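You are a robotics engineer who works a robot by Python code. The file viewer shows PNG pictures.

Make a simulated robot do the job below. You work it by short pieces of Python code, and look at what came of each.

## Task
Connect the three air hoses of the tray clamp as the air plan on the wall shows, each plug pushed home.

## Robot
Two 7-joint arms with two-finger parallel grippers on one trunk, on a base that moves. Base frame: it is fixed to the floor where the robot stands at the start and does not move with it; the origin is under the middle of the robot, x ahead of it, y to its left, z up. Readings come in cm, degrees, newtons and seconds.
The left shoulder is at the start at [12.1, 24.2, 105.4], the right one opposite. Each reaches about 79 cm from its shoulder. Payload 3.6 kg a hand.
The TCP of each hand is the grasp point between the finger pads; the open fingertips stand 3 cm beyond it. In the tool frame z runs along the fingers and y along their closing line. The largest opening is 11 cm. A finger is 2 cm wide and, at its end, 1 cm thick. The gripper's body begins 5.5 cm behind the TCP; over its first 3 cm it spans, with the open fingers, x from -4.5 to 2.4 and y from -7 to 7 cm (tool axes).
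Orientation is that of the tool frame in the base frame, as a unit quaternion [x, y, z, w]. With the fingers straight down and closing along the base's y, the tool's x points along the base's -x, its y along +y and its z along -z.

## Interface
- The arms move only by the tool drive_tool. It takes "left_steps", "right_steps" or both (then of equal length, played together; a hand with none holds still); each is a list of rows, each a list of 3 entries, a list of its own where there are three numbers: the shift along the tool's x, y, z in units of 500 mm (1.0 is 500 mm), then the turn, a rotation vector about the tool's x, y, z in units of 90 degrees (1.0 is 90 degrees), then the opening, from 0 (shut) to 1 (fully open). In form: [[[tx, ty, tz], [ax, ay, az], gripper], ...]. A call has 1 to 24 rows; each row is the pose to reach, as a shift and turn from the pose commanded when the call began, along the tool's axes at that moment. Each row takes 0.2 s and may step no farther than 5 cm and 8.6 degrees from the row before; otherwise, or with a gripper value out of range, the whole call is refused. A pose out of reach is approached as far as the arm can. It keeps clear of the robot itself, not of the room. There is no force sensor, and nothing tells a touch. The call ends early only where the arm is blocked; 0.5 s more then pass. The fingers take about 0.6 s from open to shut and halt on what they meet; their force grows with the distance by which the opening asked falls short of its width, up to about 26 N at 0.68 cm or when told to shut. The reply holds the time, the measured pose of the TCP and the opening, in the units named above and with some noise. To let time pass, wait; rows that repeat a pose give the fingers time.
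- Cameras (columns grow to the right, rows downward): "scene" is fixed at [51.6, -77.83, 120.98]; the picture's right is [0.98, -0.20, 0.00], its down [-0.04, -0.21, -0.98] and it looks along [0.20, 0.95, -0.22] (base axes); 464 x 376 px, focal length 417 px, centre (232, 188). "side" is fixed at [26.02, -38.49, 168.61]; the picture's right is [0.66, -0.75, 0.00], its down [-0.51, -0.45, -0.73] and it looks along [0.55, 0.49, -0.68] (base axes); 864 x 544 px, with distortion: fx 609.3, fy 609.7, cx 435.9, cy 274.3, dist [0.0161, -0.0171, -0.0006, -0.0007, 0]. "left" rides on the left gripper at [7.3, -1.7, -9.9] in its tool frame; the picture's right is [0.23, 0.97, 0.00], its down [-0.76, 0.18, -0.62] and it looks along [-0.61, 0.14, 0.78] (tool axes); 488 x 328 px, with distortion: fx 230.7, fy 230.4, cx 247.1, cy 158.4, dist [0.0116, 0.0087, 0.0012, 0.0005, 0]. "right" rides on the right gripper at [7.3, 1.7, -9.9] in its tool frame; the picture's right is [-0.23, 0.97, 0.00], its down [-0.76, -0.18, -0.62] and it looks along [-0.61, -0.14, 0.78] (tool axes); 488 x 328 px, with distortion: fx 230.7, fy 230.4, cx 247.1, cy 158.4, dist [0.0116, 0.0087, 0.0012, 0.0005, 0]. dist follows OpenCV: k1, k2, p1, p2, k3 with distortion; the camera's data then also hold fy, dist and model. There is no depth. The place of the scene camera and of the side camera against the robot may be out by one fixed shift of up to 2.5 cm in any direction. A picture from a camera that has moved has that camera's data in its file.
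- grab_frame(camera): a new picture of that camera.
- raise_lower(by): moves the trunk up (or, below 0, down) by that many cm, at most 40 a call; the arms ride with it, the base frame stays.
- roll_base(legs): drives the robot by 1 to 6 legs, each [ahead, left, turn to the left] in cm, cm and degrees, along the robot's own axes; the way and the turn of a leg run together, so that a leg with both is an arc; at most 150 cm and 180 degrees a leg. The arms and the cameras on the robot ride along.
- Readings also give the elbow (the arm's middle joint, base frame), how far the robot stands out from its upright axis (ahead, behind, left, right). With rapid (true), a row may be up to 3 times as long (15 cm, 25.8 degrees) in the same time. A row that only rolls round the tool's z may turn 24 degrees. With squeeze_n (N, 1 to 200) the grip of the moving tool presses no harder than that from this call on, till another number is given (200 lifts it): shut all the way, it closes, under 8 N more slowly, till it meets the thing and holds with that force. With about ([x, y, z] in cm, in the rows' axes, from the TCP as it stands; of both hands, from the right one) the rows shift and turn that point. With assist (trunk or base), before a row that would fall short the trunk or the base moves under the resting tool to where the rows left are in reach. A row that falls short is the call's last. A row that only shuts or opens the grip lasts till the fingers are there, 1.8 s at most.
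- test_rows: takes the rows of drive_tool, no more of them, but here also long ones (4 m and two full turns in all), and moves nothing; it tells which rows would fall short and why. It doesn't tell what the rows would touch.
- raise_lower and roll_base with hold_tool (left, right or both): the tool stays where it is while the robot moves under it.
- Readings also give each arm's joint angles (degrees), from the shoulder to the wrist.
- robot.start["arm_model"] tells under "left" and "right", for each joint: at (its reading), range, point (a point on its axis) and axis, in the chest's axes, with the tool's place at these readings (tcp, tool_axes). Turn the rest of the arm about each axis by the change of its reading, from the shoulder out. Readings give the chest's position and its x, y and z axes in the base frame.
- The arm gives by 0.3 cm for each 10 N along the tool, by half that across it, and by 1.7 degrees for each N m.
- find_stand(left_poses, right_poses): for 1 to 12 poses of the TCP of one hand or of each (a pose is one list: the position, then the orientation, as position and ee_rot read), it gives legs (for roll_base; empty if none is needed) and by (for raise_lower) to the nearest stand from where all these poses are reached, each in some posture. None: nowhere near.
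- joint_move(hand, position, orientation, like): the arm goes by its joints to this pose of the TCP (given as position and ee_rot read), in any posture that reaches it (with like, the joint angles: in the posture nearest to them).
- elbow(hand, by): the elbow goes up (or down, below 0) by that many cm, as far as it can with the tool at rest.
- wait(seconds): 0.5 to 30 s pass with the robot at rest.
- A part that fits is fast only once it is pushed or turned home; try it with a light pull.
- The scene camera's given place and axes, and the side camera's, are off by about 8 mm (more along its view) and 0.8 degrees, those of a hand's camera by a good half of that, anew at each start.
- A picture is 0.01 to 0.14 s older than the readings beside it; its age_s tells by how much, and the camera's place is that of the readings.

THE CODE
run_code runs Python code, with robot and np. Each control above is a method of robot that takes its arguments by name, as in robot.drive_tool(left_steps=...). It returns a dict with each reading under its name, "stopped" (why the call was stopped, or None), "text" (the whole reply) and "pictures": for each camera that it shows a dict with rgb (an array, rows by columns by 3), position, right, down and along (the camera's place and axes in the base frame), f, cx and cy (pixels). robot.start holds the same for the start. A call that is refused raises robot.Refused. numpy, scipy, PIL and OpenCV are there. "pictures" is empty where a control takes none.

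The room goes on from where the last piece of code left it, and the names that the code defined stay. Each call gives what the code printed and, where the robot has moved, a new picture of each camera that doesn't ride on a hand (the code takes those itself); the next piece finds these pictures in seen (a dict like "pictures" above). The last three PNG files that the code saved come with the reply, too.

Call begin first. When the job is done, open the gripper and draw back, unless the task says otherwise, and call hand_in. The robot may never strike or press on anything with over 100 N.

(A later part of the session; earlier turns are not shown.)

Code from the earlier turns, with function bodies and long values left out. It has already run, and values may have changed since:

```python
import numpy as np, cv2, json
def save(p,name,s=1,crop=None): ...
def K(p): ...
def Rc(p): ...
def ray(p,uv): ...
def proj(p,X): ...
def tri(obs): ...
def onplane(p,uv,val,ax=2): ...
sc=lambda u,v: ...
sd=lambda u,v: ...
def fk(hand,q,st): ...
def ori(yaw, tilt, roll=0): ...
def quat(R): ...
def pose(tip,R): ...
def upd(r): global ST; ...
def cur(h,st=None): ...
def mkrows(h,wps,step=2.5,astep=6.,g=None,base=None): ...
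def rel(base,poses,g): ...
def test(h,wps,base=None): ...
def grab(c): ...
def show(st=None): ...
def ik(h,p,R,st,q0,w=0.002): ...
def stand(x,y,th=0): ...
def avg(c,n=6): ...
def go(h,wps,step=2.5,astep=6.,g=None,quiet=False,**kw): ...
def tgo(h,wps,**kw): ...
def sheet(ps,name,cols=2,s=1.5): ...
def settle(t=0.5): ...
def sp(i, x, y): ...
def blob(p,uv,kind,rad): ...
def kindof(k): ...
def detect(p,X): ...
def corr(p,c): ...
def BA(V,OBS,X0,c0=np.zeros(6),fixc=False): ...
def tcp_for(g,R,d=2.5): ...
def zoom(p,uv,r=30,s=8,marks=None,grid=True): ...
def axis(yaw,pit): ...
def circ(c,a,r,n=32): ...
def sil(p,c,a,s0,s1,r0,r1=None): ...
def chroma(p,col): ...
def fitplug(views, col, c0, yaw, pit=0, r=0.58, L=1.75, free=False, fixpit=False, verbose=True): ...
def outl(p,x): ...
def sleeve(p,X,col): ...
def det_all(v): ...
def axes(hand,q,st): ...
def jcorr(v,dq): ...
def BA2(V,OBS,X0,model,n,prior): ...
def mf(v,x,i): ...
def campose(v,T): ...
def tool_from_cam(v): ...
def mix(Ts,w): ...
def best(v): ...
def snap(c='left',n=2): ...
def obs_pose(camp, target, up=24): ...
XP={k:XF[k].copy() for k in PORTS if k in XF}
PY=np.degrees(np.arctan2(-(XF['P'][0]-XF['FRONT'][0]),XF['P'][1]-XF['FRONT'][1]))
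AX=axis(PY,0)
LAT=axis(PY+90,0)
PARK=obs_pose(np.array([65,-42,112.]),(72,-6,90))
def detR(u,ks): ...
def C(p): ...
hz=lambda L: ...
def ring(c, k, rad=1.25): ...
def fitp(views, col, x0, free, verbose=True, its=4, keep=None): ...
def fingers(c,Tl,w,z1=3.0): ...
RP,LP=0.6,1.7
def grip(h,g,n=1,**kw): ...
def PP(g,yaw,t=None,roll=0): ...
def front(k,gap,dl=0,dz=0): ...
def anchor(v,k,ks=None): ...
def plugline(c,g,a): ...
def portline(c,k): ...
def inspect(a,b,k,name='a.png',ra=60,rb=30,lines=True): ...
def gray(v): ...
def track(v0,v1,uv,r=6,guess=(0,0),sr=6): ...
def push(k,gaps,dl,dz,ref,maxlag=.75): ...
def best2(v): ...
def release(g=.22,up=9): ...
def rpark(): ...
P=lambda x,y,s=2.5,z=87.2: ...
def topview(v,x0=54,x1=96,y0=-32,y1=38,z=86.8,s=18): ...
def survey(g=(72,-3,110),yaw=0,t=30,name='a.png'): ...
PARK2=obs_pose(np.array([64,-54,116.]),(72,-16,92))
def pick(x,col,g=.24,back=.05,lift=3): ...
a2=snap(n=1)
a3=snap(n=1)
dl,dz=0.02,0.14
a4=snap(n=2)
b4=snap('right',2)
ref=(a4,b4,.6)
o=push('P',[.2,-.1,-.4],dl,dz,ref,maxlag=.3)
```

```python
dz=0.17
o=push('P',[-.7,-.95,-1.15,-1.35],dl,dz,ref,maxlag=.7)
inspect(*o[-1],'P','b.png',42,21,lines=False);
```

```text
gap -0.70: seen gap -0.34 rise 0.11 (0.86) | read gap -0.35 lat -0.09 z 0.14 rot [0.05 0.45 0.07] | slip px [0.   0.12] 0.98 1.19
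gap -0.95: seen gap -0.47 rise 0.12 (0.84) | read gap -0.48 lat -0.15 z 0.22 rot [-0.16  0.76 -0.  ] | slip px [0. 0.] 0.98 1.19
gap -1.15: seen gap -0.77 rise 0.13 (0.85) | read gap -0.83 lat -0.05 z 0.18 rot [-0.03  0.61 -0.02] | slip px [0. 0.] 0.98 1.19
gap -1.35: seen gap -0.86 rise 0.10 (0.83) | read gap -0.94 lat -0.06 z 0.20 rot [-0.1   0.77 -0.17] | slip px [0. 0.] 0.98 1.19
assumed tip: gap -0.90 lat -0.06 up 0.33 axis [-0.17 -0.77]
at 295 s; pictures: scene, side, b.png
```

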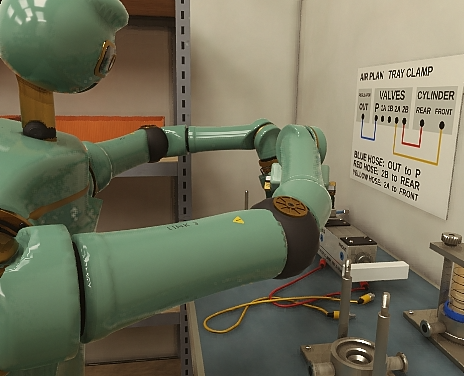

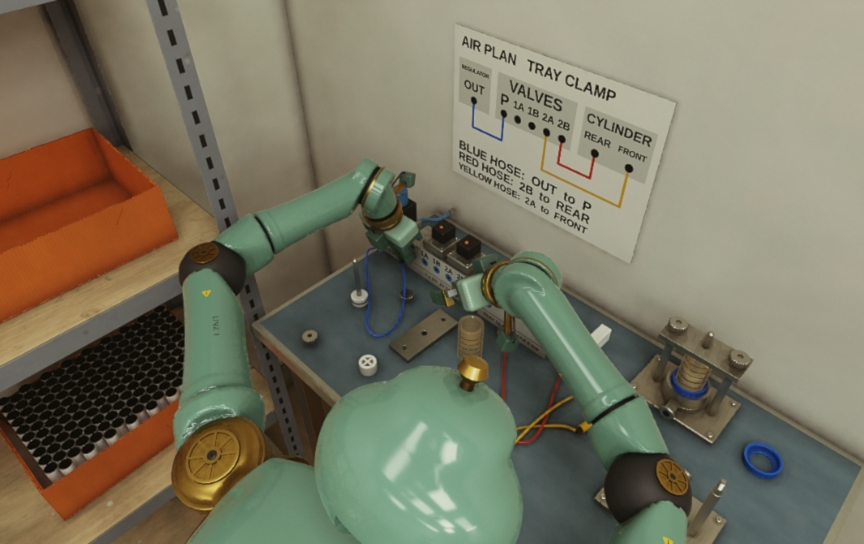

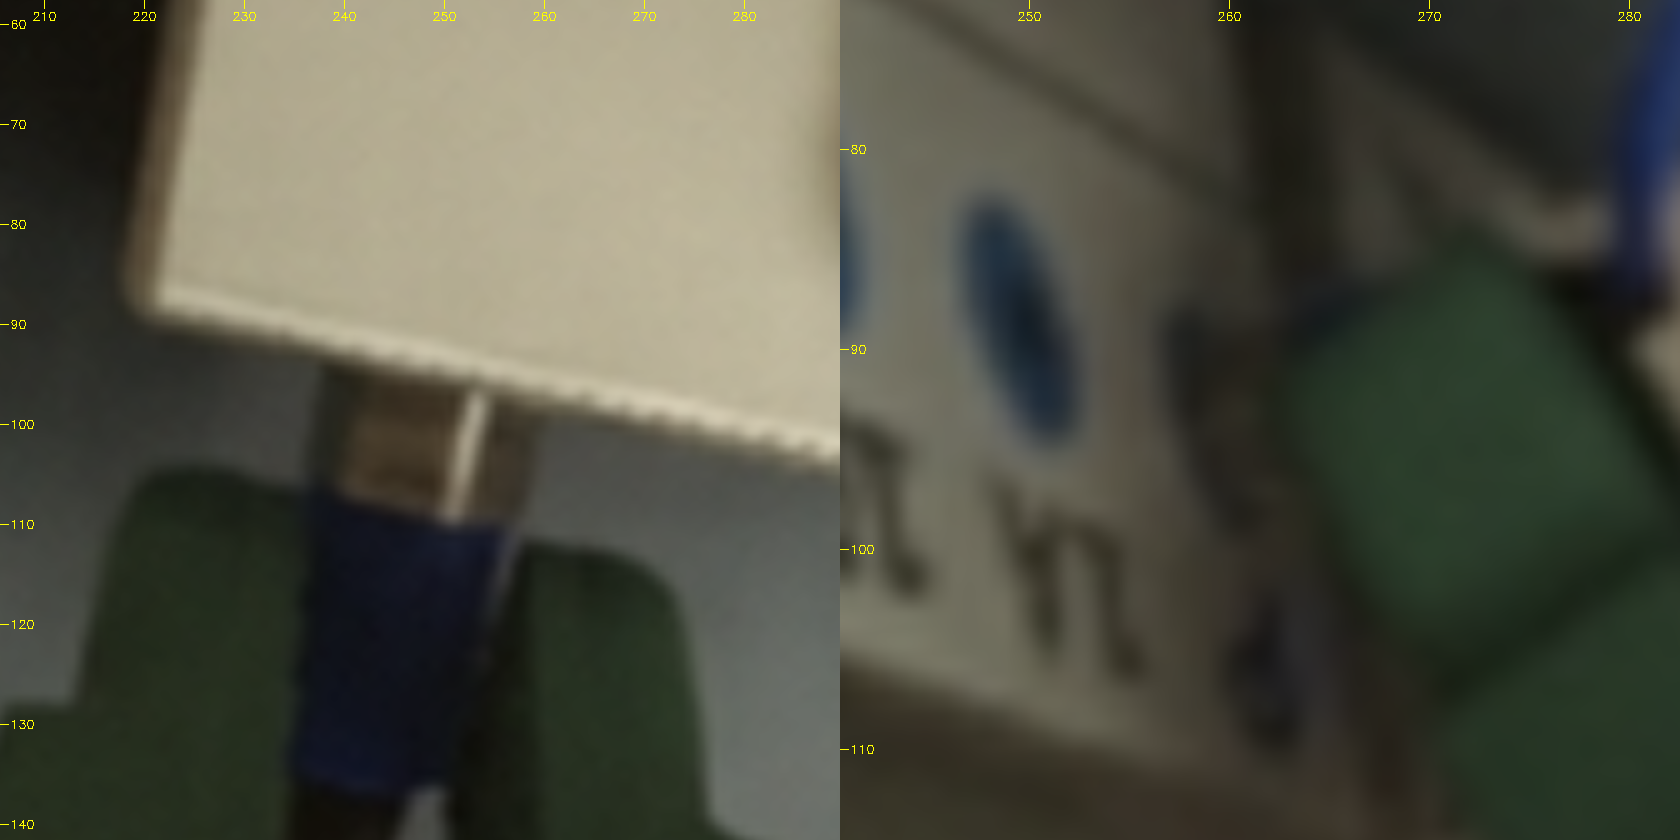

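```python
o=push('P',[-1.45,-.9,-.7,-.6,-.88],dl,dz,ref,maxlag=.8)
```

```text
gap -1.45: seen gap -0.89 rise 0.14 (0.84) | read gap -0.96 lat -0.05 z 0.22 rot [-0.18  0.89 -0.03] | slip px [0.   0.12] 0.98 1.19
gap -0.90: seen gap -0.72 rise 0.20 (0.84) | read gap -0.89 lat -0.06 z 0.15 rot [ 0.03 -0.06 -0.07] | slip px [ 0.12 -0.25] 0.98 1.19
gap -0.70: seen gap -0.65 rise 0.22 (0.85) | read gap -0.85 lat -0.05 z 0.13 rot [ 0.08 -0.15 -0.18] | slip px [0. 0.] 0.98 1.19
gap -0.60: seen gap -0.65 rise 0.22 (0.86) | read gap -0.89 lat 0.02 z 0.09 rot [ 0.19 -0.41 -0.14] | slip px [ 0.   -0.12] 0.98 1.19
gap -0.88: seen gap -0.72 rise 0.21 (0.86) | read gap -0.92 lat -0.11 z 0.10 rot [ 0.02 -0.21 -0.2 ] | slip px [0. 0.] 0.98 1.19
at 301 s; pictures: scene, side
```

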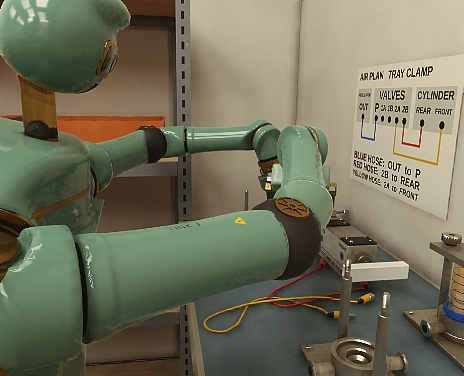

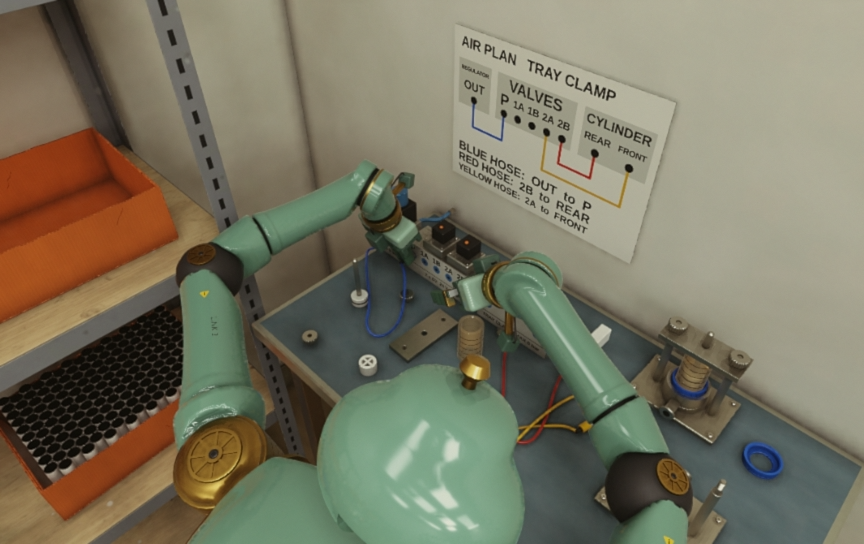

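```python
release();settle()
a=snap();b=snap('right')
sheet([zoom(a,proj(C(a),XP['P']-AX+LAT*2),70,6),zoom(b,proj(C(b),XP['P']-AX),30,14)[::-1,::-1]],'b.png',2,1)
def rpark2(): tgo('right',[obs_pose(np.array([70,-14,107.]),(88,10,90.5)),obs_pose(np.array([66,-30,111.]),(80,-4,90)),PARK,PARK2])
rpark2()
tgo('left',[PP([80,14,104],0)])
a=survey((77,-8,108),0,30)
```

```text
2.45
left at [ 83.53  26.58 102.27] dev [ 0.06 -0.02  0.09] [ 0.08 -0.17 -0.13] q [129.9, 66.6, -98.0, 80.7, -119.0, 103.3, -21.8] elb [49.28, 30.74, 112.17] w 2.45
right at [ 68.13 -43.08 111.96] dev [ 0.08 -0.1   0.02] [0.38 0.06 0.28] q [112.8, 63.1, -55.0, 113.4, 160.5, -113.1, 21.4] elb [51.71, -71.79, 110.04] w 10.99
left at [ 79.09  13.86 106.61] dev [ 0.03 -0.14  0.03] [ 0.17 -0.28 -0.32] q [138.2, 62.3, -97.1, 101.6, -120.8, 112.7, 1.6] elb [50.29, 29.57, 114.68] w 2.45
left at [ 75.59  -8.13 110.53] dev [-0.03 -0.13  0.15] [ 0.14  0.2  -0.08] q [138.0, 35.4, -86.6, 111.5, -124.7, 114.7, 37.9] elb [58.68, 18.84, 120.52] w 10.97
at 315 s; pictures: scene, side, b.png, a.png
```

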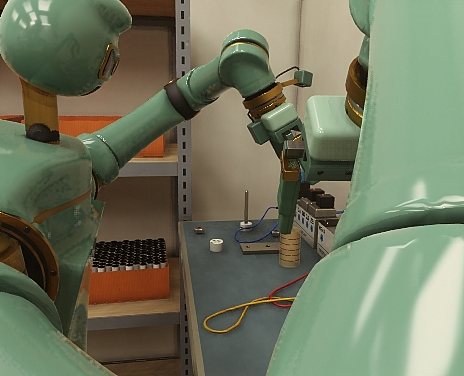

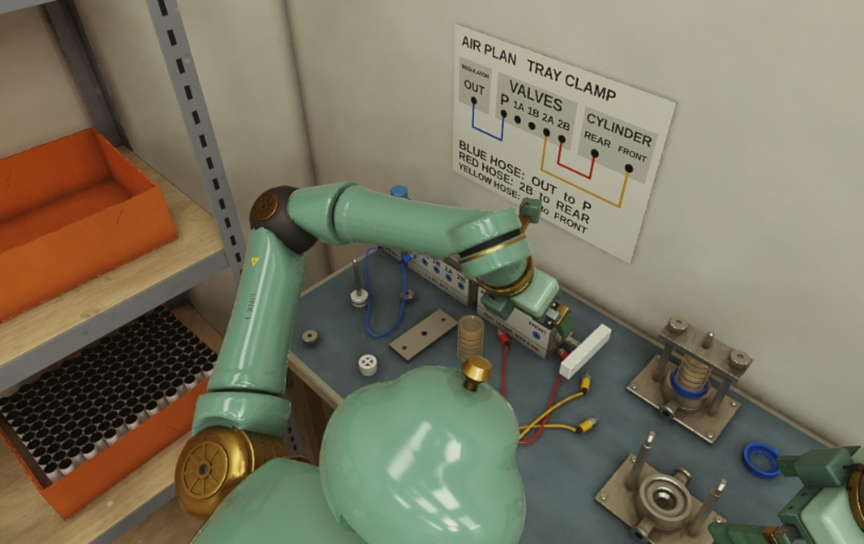

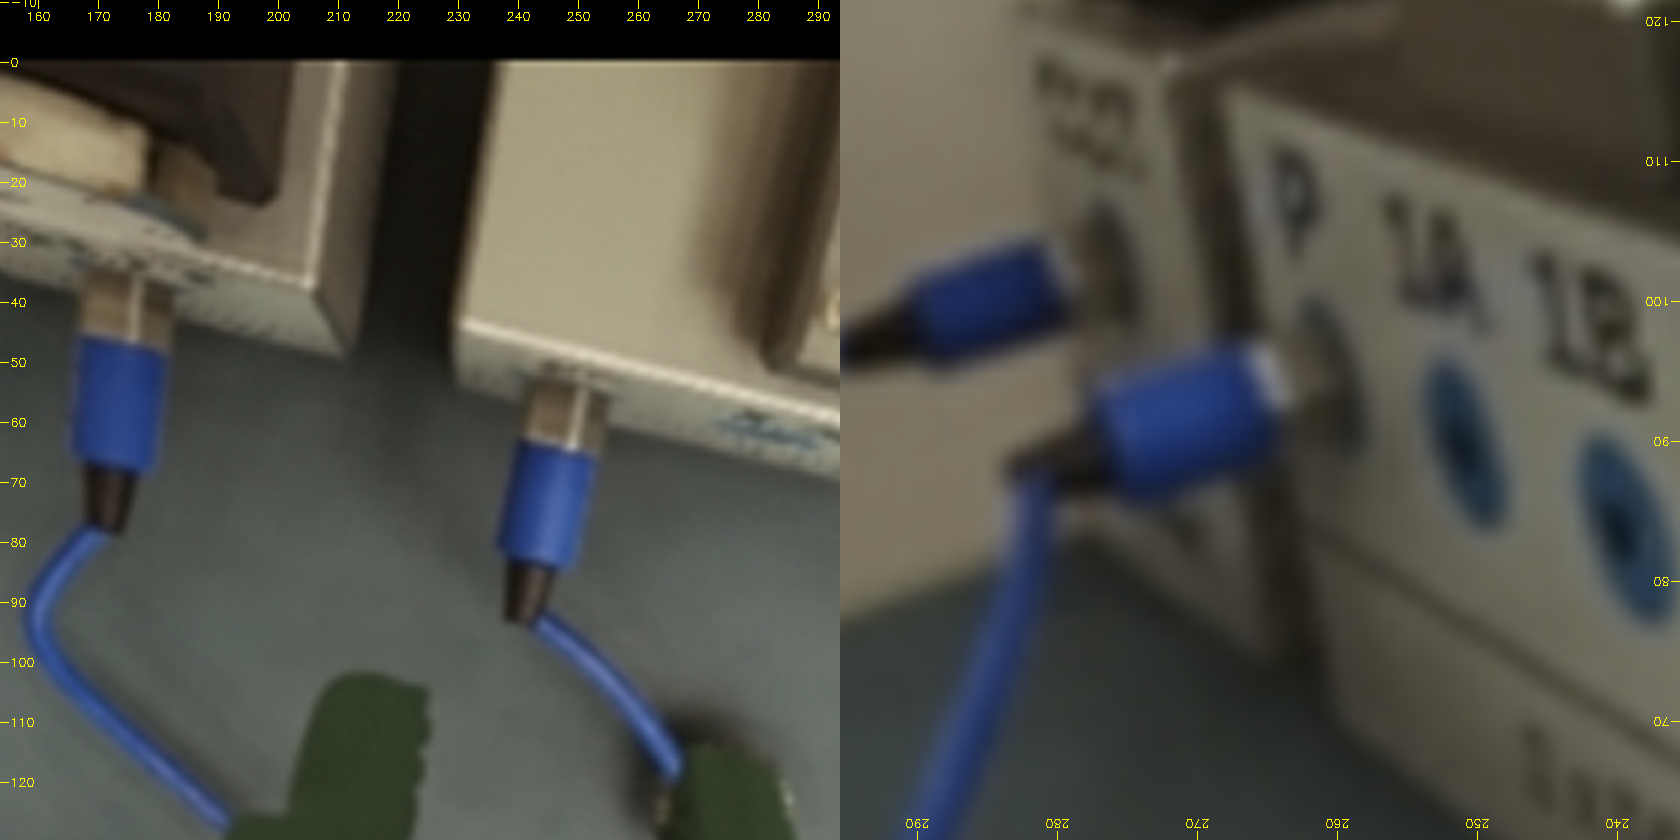

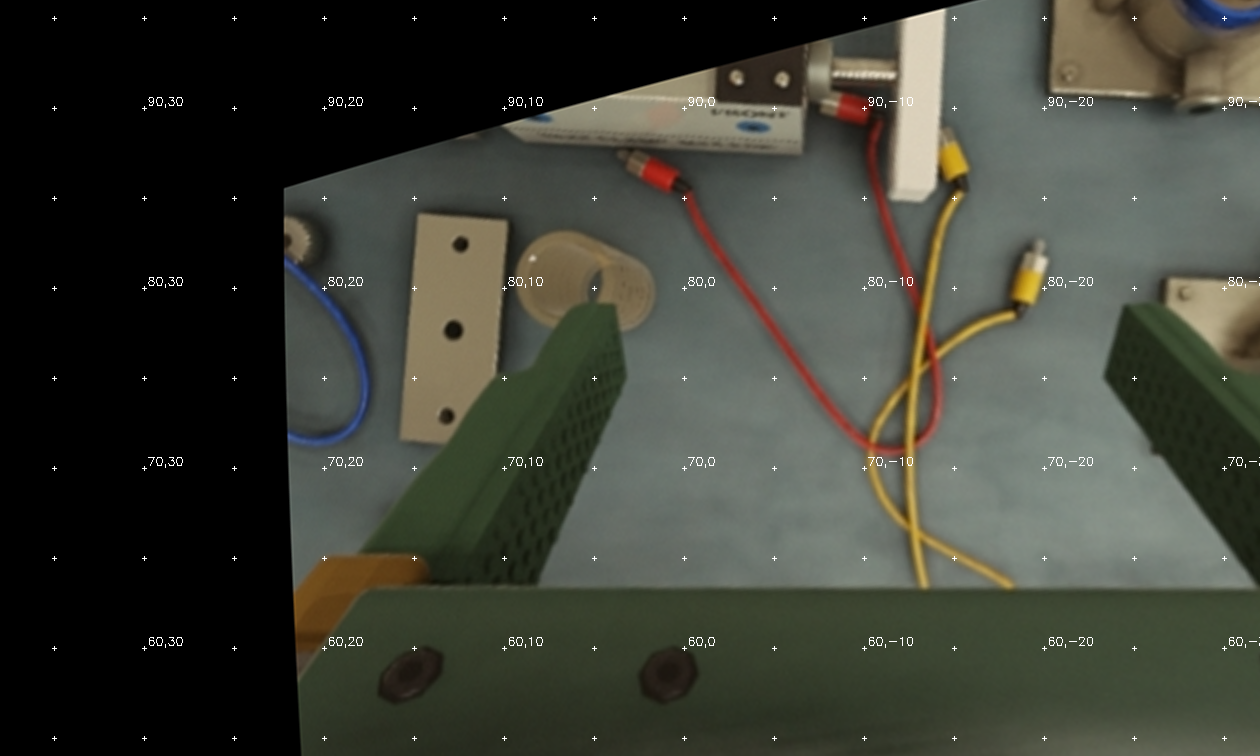

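```python
Q=np.array([82.7,-14.15,86.7])
tgo('left',[PP(Q+[-2,0,10],-17,8),PP(Q+[0,0,4.5],-17,8)],g=.14);settle();a=snap(n=1)
def fingers2(c,Tl,w):
    p,R=Tl;o=[]
    for sg in (1,-1):
        o.append(proj(c,[p+R@np.array([xx,sg*yy,3]) for xx,yy in [(1,w/2),(1,w/2+1),(-1,w/2+1),(-1,w/2),(1,w/2)]]))
    return o
sheet([zoom(a,(245,115),100,4,fingers2(C(a),PP(Q,-17,8),1.54))],'a.png',1,1)
```

```text
left at [ 82.37 -14.14  93.88] dev [ 0.04 -0.1  -0.04] [ 0.35 -0.17  0.2 ] q [117.6, 20.7, -94.1, 87.1, -117.8, 103.2, 16.8] elb [64.89, 12.0, 111.94] w 1.56
at 318 s; pictures: scene, side, a.png
```

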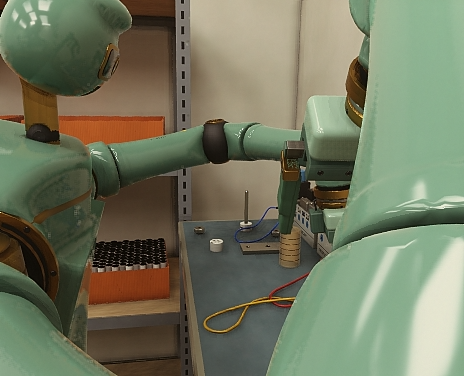

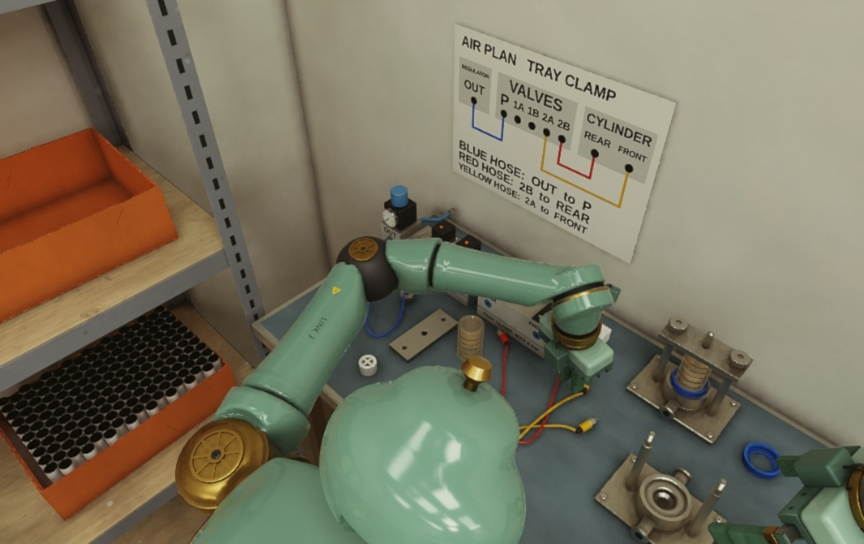

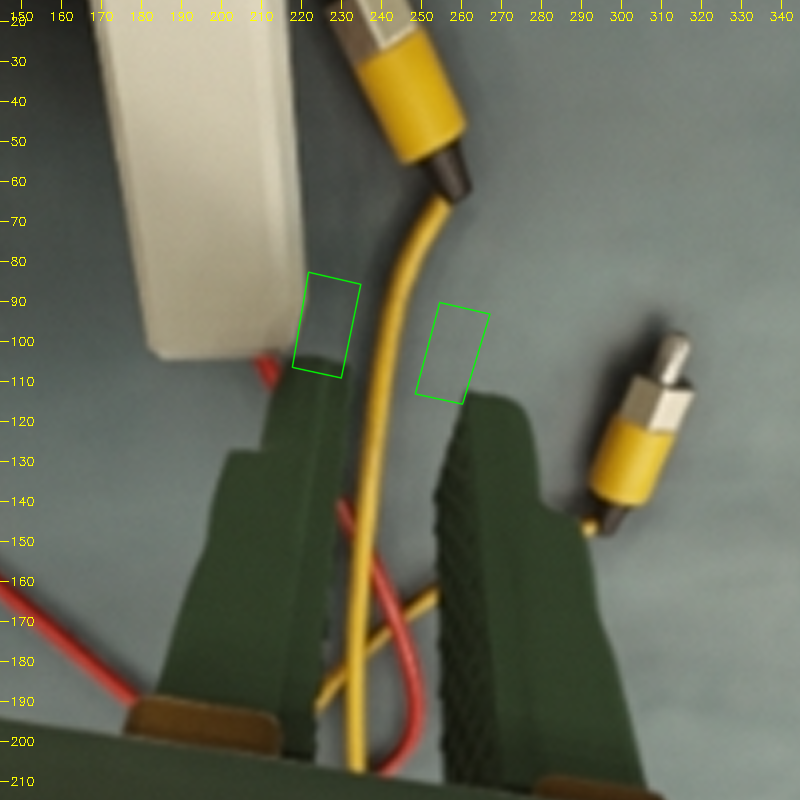

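```python
Q=np.array([82.25,-14.05,86.68])
go('left',[PP(Q+[0,0,4],-15,8),PP(Q+[0,0,1],-15,6),PP(Q,-15,5)],step=.7);print(grip('left',.02))
go('left',[PP(Q+[-1,0,1.0],-15,5),PP(Q+[-6,-.5,2.5],-15,5),PP(Q+[-8,0,8],-10,5)],step=.8);a0=snap(n=1)
sheet([a0],'a.png',1,2)
```

```text
left at [ 82.04 -14.    89.43] dev [ 0.02 -0.01  0.01] [0.19 0.01 0.06] q [113.1, 20.1, -95.6, 86.3, -118.6, 101.4, 19.4] elb [65.88, 11.56, 109.08] w 1.56
0.38
left at [ 73.96 -14.16  97.47] dev [-0.05 -0.15  0.05] [-0.14 -0.05 -0.11] q [122.1, 24.8, -90.2, 103.5, -115.1, 111.1, 32.5] elb [63.92, 13.92, 114.3] w 0.38
at 325 s; pictures: scene, side, a.png
```

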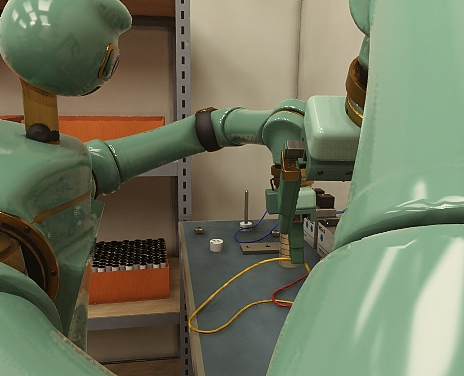

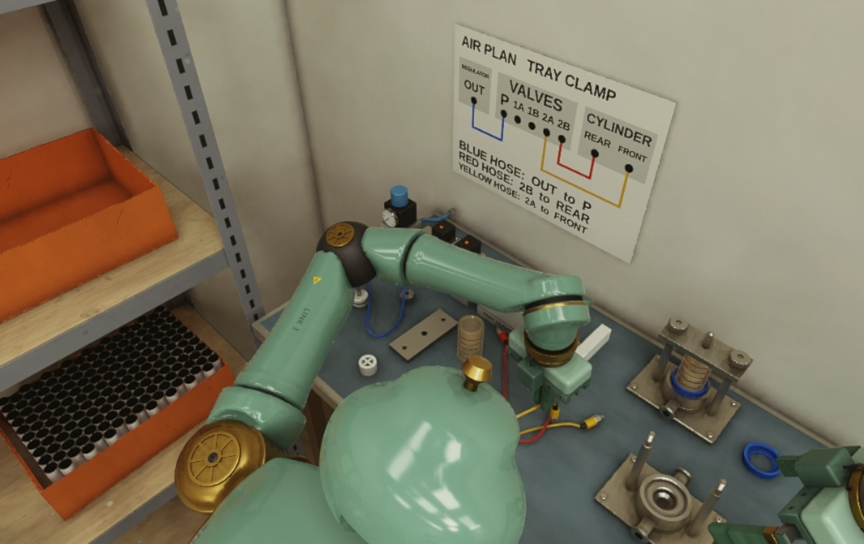

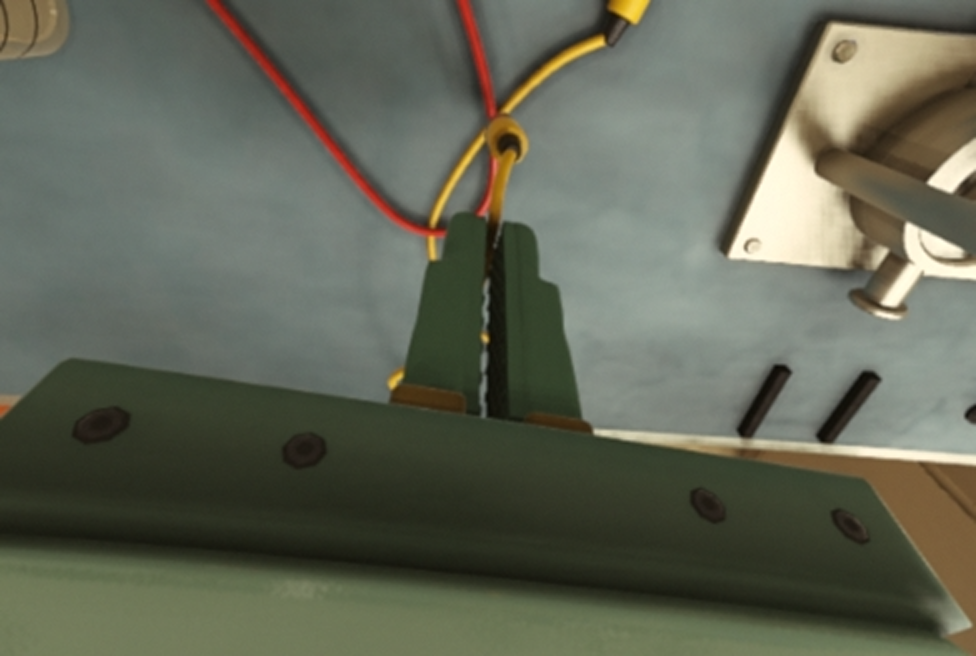

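```python
tgo('left',[PP([70,-6,96],20,5),PP([70.5,2.5,95],35,5),PP([70,2,92.6],35,5),PP([68,.6,89.5],35,5),PP([66.8,-.3,87.1],35,5)],step=.8,astep=4)
a0=snap(n=1);grip('left',.14);go('left',PP([66.8,-.3,93],35,5),step=1)
a=survey((73,-5,108),0,28,'b.png');sheet([a0],'a.png',1,2)
```

```text
left at [66.57 -0.46 89.89] dev [-0.03 -0.02  0.05] [-0.11 -0.08 -0.06] q [112.4, 52.6, -90.9, 131.6, -126.0, 113.1, 76.6] elb [56.7, 26.24, 108.14] w 0.38
left at [66.69 -0.61 95.78] dev [ 0.09 -0.17  0.04] [-0.14  0.03 -0.06] q [120.0, 51.5, -86.9, 129.0, -119.9, 120.0, 71.9] elb [56.68, 26.07, 111.48] w 1.58
left at [ 71.69  -5.11 110.39] dev [-0.02 -0.11 -0.04] [ 0.08 -0.24  0.14] q [140.2, 42.3, -85.4, 119.6, -121.3, 117.2, 38.4] elb [56.13, 22.37, 120.27] w 10.95
at 340 s; pictures: scene, side, b.png, a.png
```

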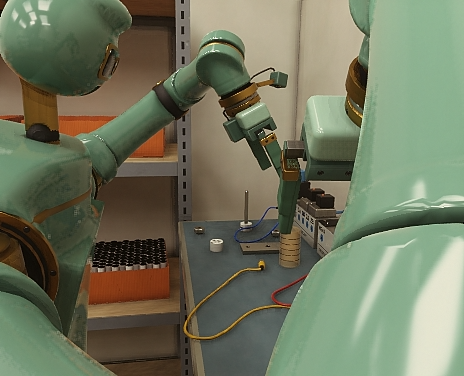

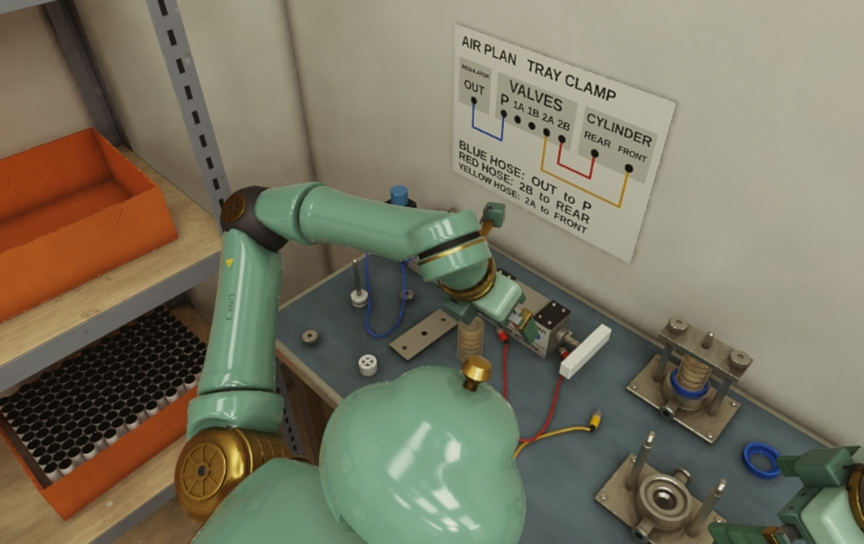

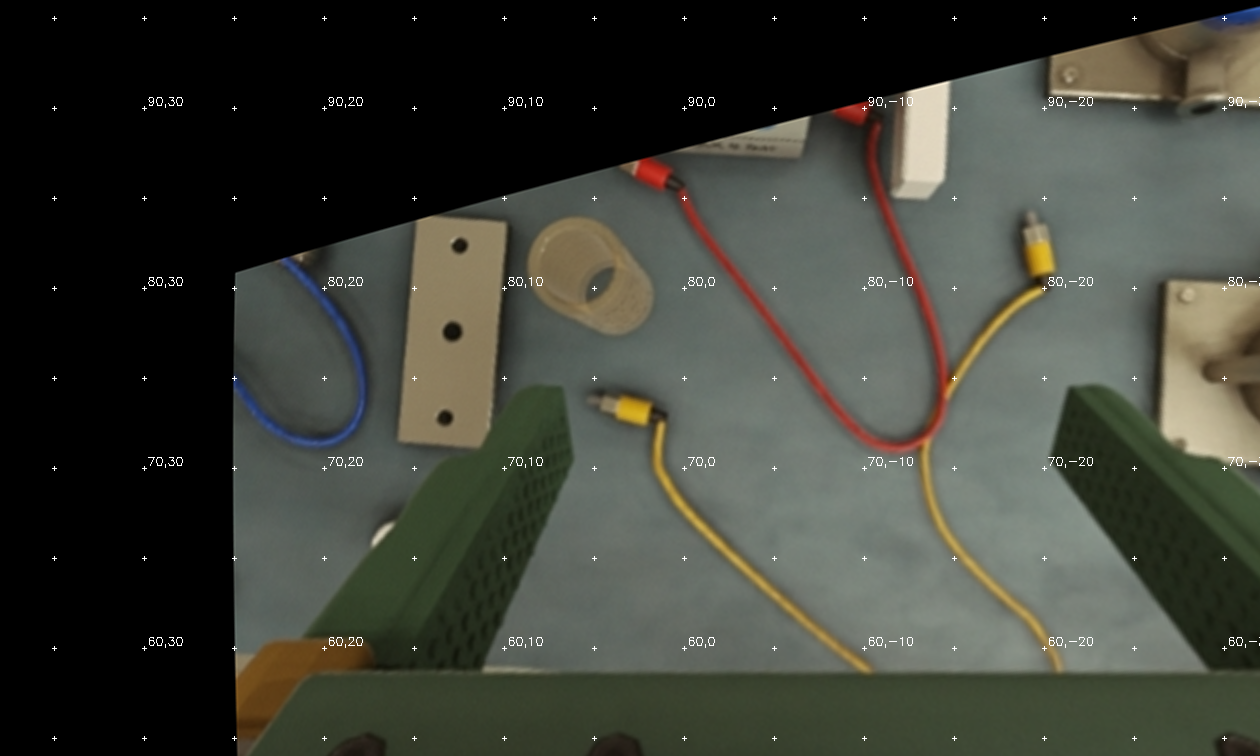

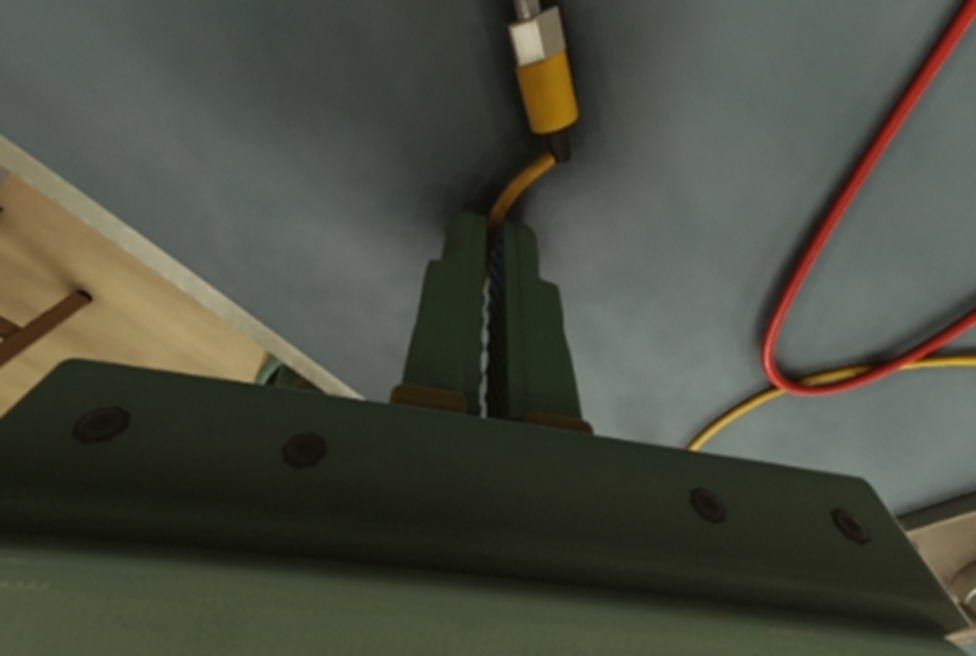

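```python
x=fitp([C(a)],'y',[73.2,2.8,86.9,78,0,RP,LP],[0,1,3])
G=x[:3].copy();yaw=x[3]
tgo('left',[PP([73,0,103],40),PP(G+[0,0,10],yaw)],g=.24)
tgo('left',[PP(G+[0,0,4],yaw)]);settle()
a=snap(n=1);x=fitp([C(a)],'y',x,[0,1,3]);save(a,'a.png',2)
sheet([zoom(a,proj(C(a),x[:3]),50,8,outl(C(a),x))],'b.png',1,1)
```

```text
plug [73.21  2.79 86.9  75.76  0.    0.6   1.7 ] rms 0.37
left at [72.88  1.85 99.53] dev [-0.09 -0.03  0.05] [-0.04  0.11  0.07] q [129.8, 41.2, -97.2, 112.7, -134.1, 137.7, 92.1] elb [59.05, 21.8, 115.83] w 2.66
left at [72.88  1.97 93.58] dev [-0.09  0.09  0.1 ] [0.03 0.02 0.06] q [121.0, 42.3, -97.5, 116.2, -138.1, 132.1, 98.9] elb [59.94, 22.18, 111.87] w 2.66
plug [73.28  2.67 86.9  75.22  0.    0.6   1.7 ] rms 0.56
at 344 s; pictures: scene, side, a.png, b.png
```

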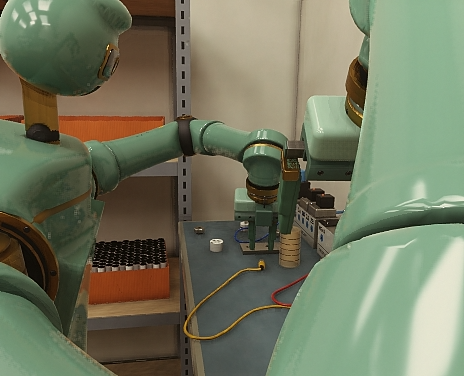

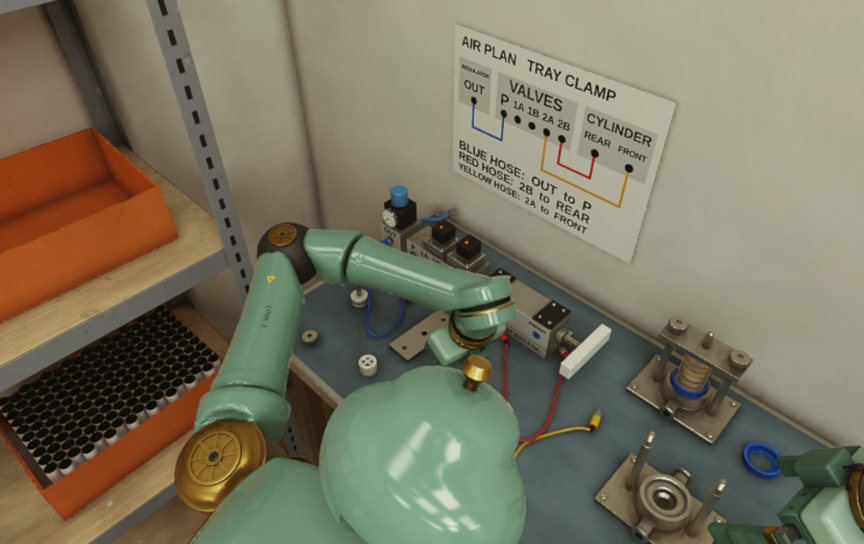

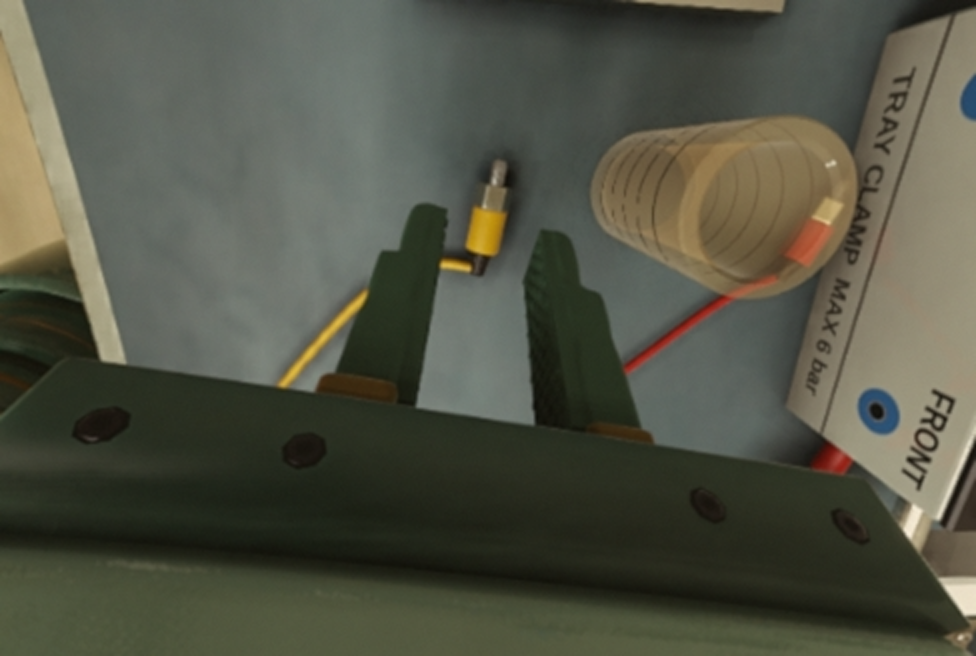

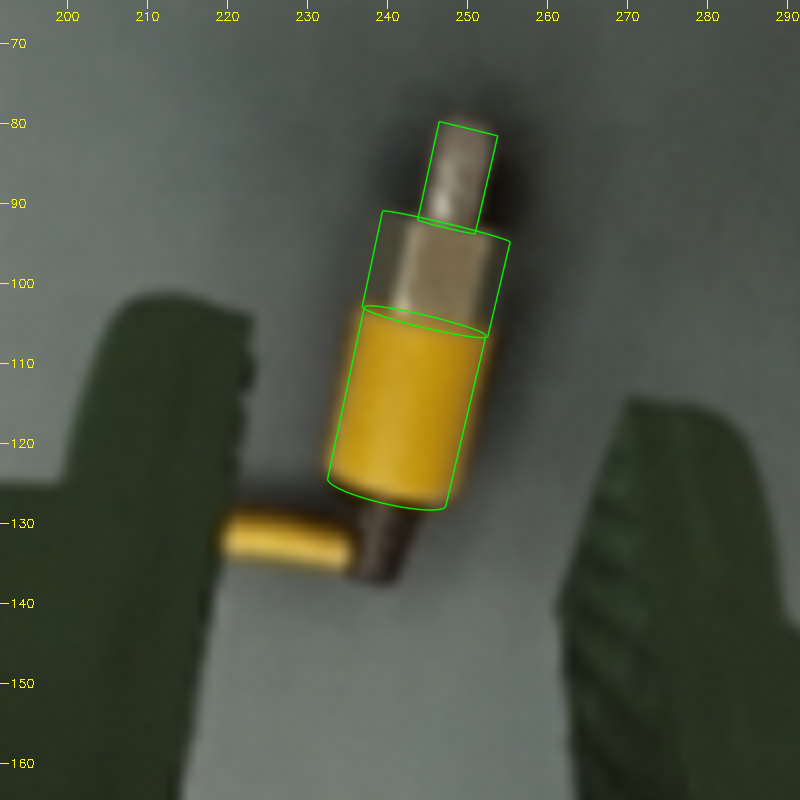

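```python
G,yaw,ah=pick(x,'y',back=.03)
```

```text
plug [73.24  2.73 86.9  75.13  0.    0.6   1.7 ] rms 0.64
left at [73.11  1.74 89.46] dev [ 0.06 -0.06 -0.02] [0.06 0.12 0.12] q [115.3, 42.1, -98.4, 116.5, -141.0, 128.0, 102.2] elb [60.5, 22.51, 109.64] w 2.66
width 1.19
left at [72.99  1.69 92.42] dev [-0.06 -0.11 -0.06] [0.06 0.12 0.12] q [119.4, 42.0, -97.7, 116.1, -138.8, 130.9, 99.6] elb [60.09, 22.06, 111.66] w 1.19
width 1.19
at 349 s; pictures: scene, side, a.png
```

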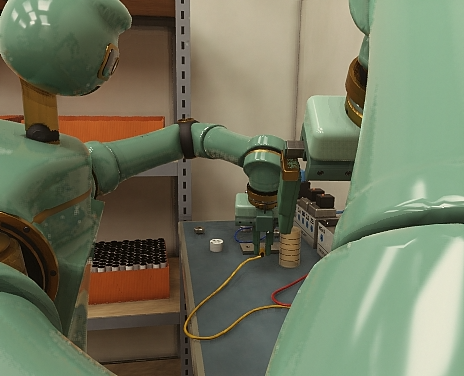

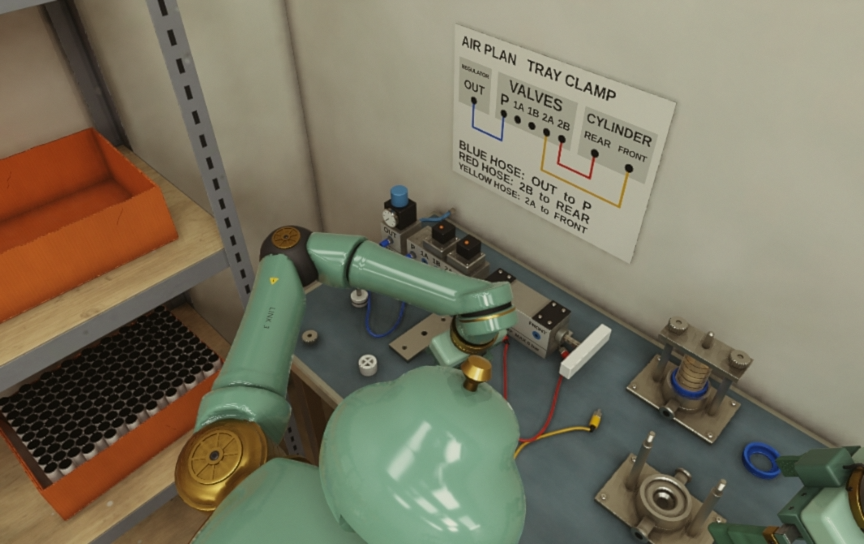

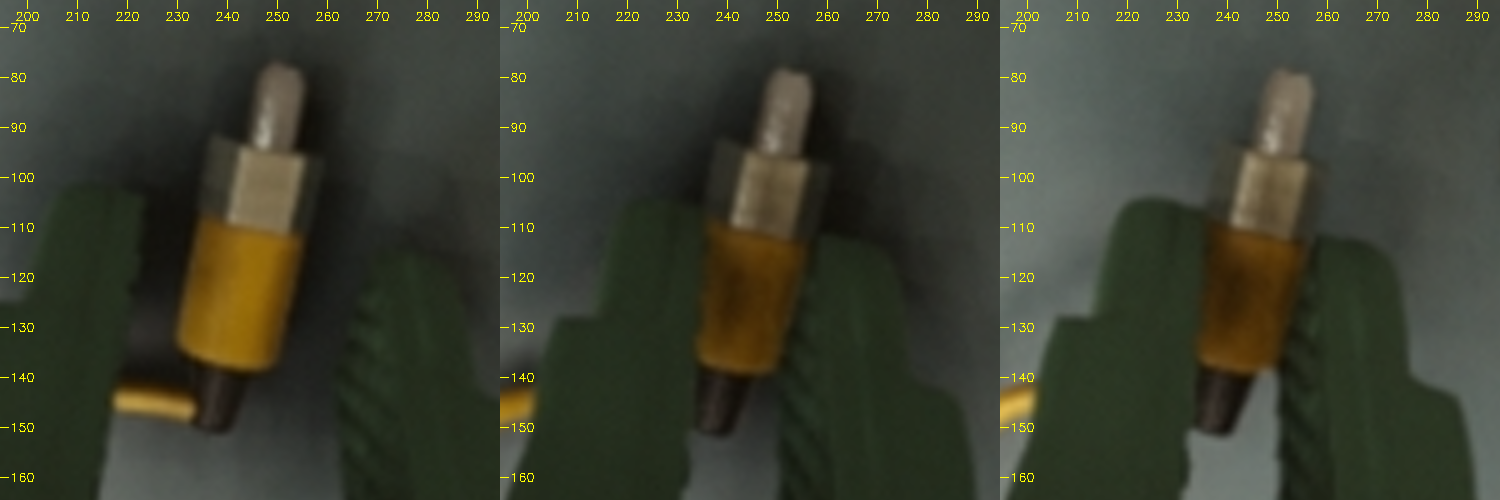

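```python
dl,dz=0.0,0.15
tgo('left',[PP([71,8,94],50),PP([76,16,96],15),PP([82,19,95],PY),PP(front('2A',2.2,dl,dz)+[0,0,2],PY),PP(front('2A',2.2,dl,dz),PY)],step=1.0,astep=4)
tgo('right',[PARK,obs_pose(np.array([68,-22,106.]),(85,10,90.5)),obs_pose(np.array([78,-11,101.5]),(87.5,15,90.5),up=22)])
settle();a4=snap(n=3);b4=snap('right',3)
ca,cb=inspect(a4,b4,'2A',ra=60,rb=30);inspect(a4,b4,'2A','b.png',60,30,lines=False);sheet([a4,b4['rgb'][::-1,::-1]],'c.png',2,1.8)
```

```text
left at [82.98 16.86 93.23] dev [ 0.09 -0.13  0.07] [0.01 0.08 0.32] q [121.9, 65.4, -101.2, 99.4, -119.7, 89.3, 5.4] elb [50.76, 30.37, 109.47] w 1.19
right at [83.65 -0.17 99.83] dev [-0.13 -0.06 -0.13] [-0.1  -0.1   0.27] q [101.0, -8.7, -66.4, 63.5, 95.5, -74.1, 19.0] elb [66.3, -37.63, 104.19] w 10.99
 anchor left [[-0.03, 0.03, -0.01]]
 anchor right [[0.07, -0.05, -0.05]]
assumed tip: gap 2.13 lat -0.04 up 0.20 axis [ 0.21 -0.02]
 anchor left [[-0.03, 0.03, -0.01]]
 anchor right [[0.07, -0.05, -0.05]]
assumed tip: gap 2.13 lat -0.04 up 0.20 axis [ 0.21 -0.02]
at 361 s; pictures: scene, side, a.png, b.png, c.png
```

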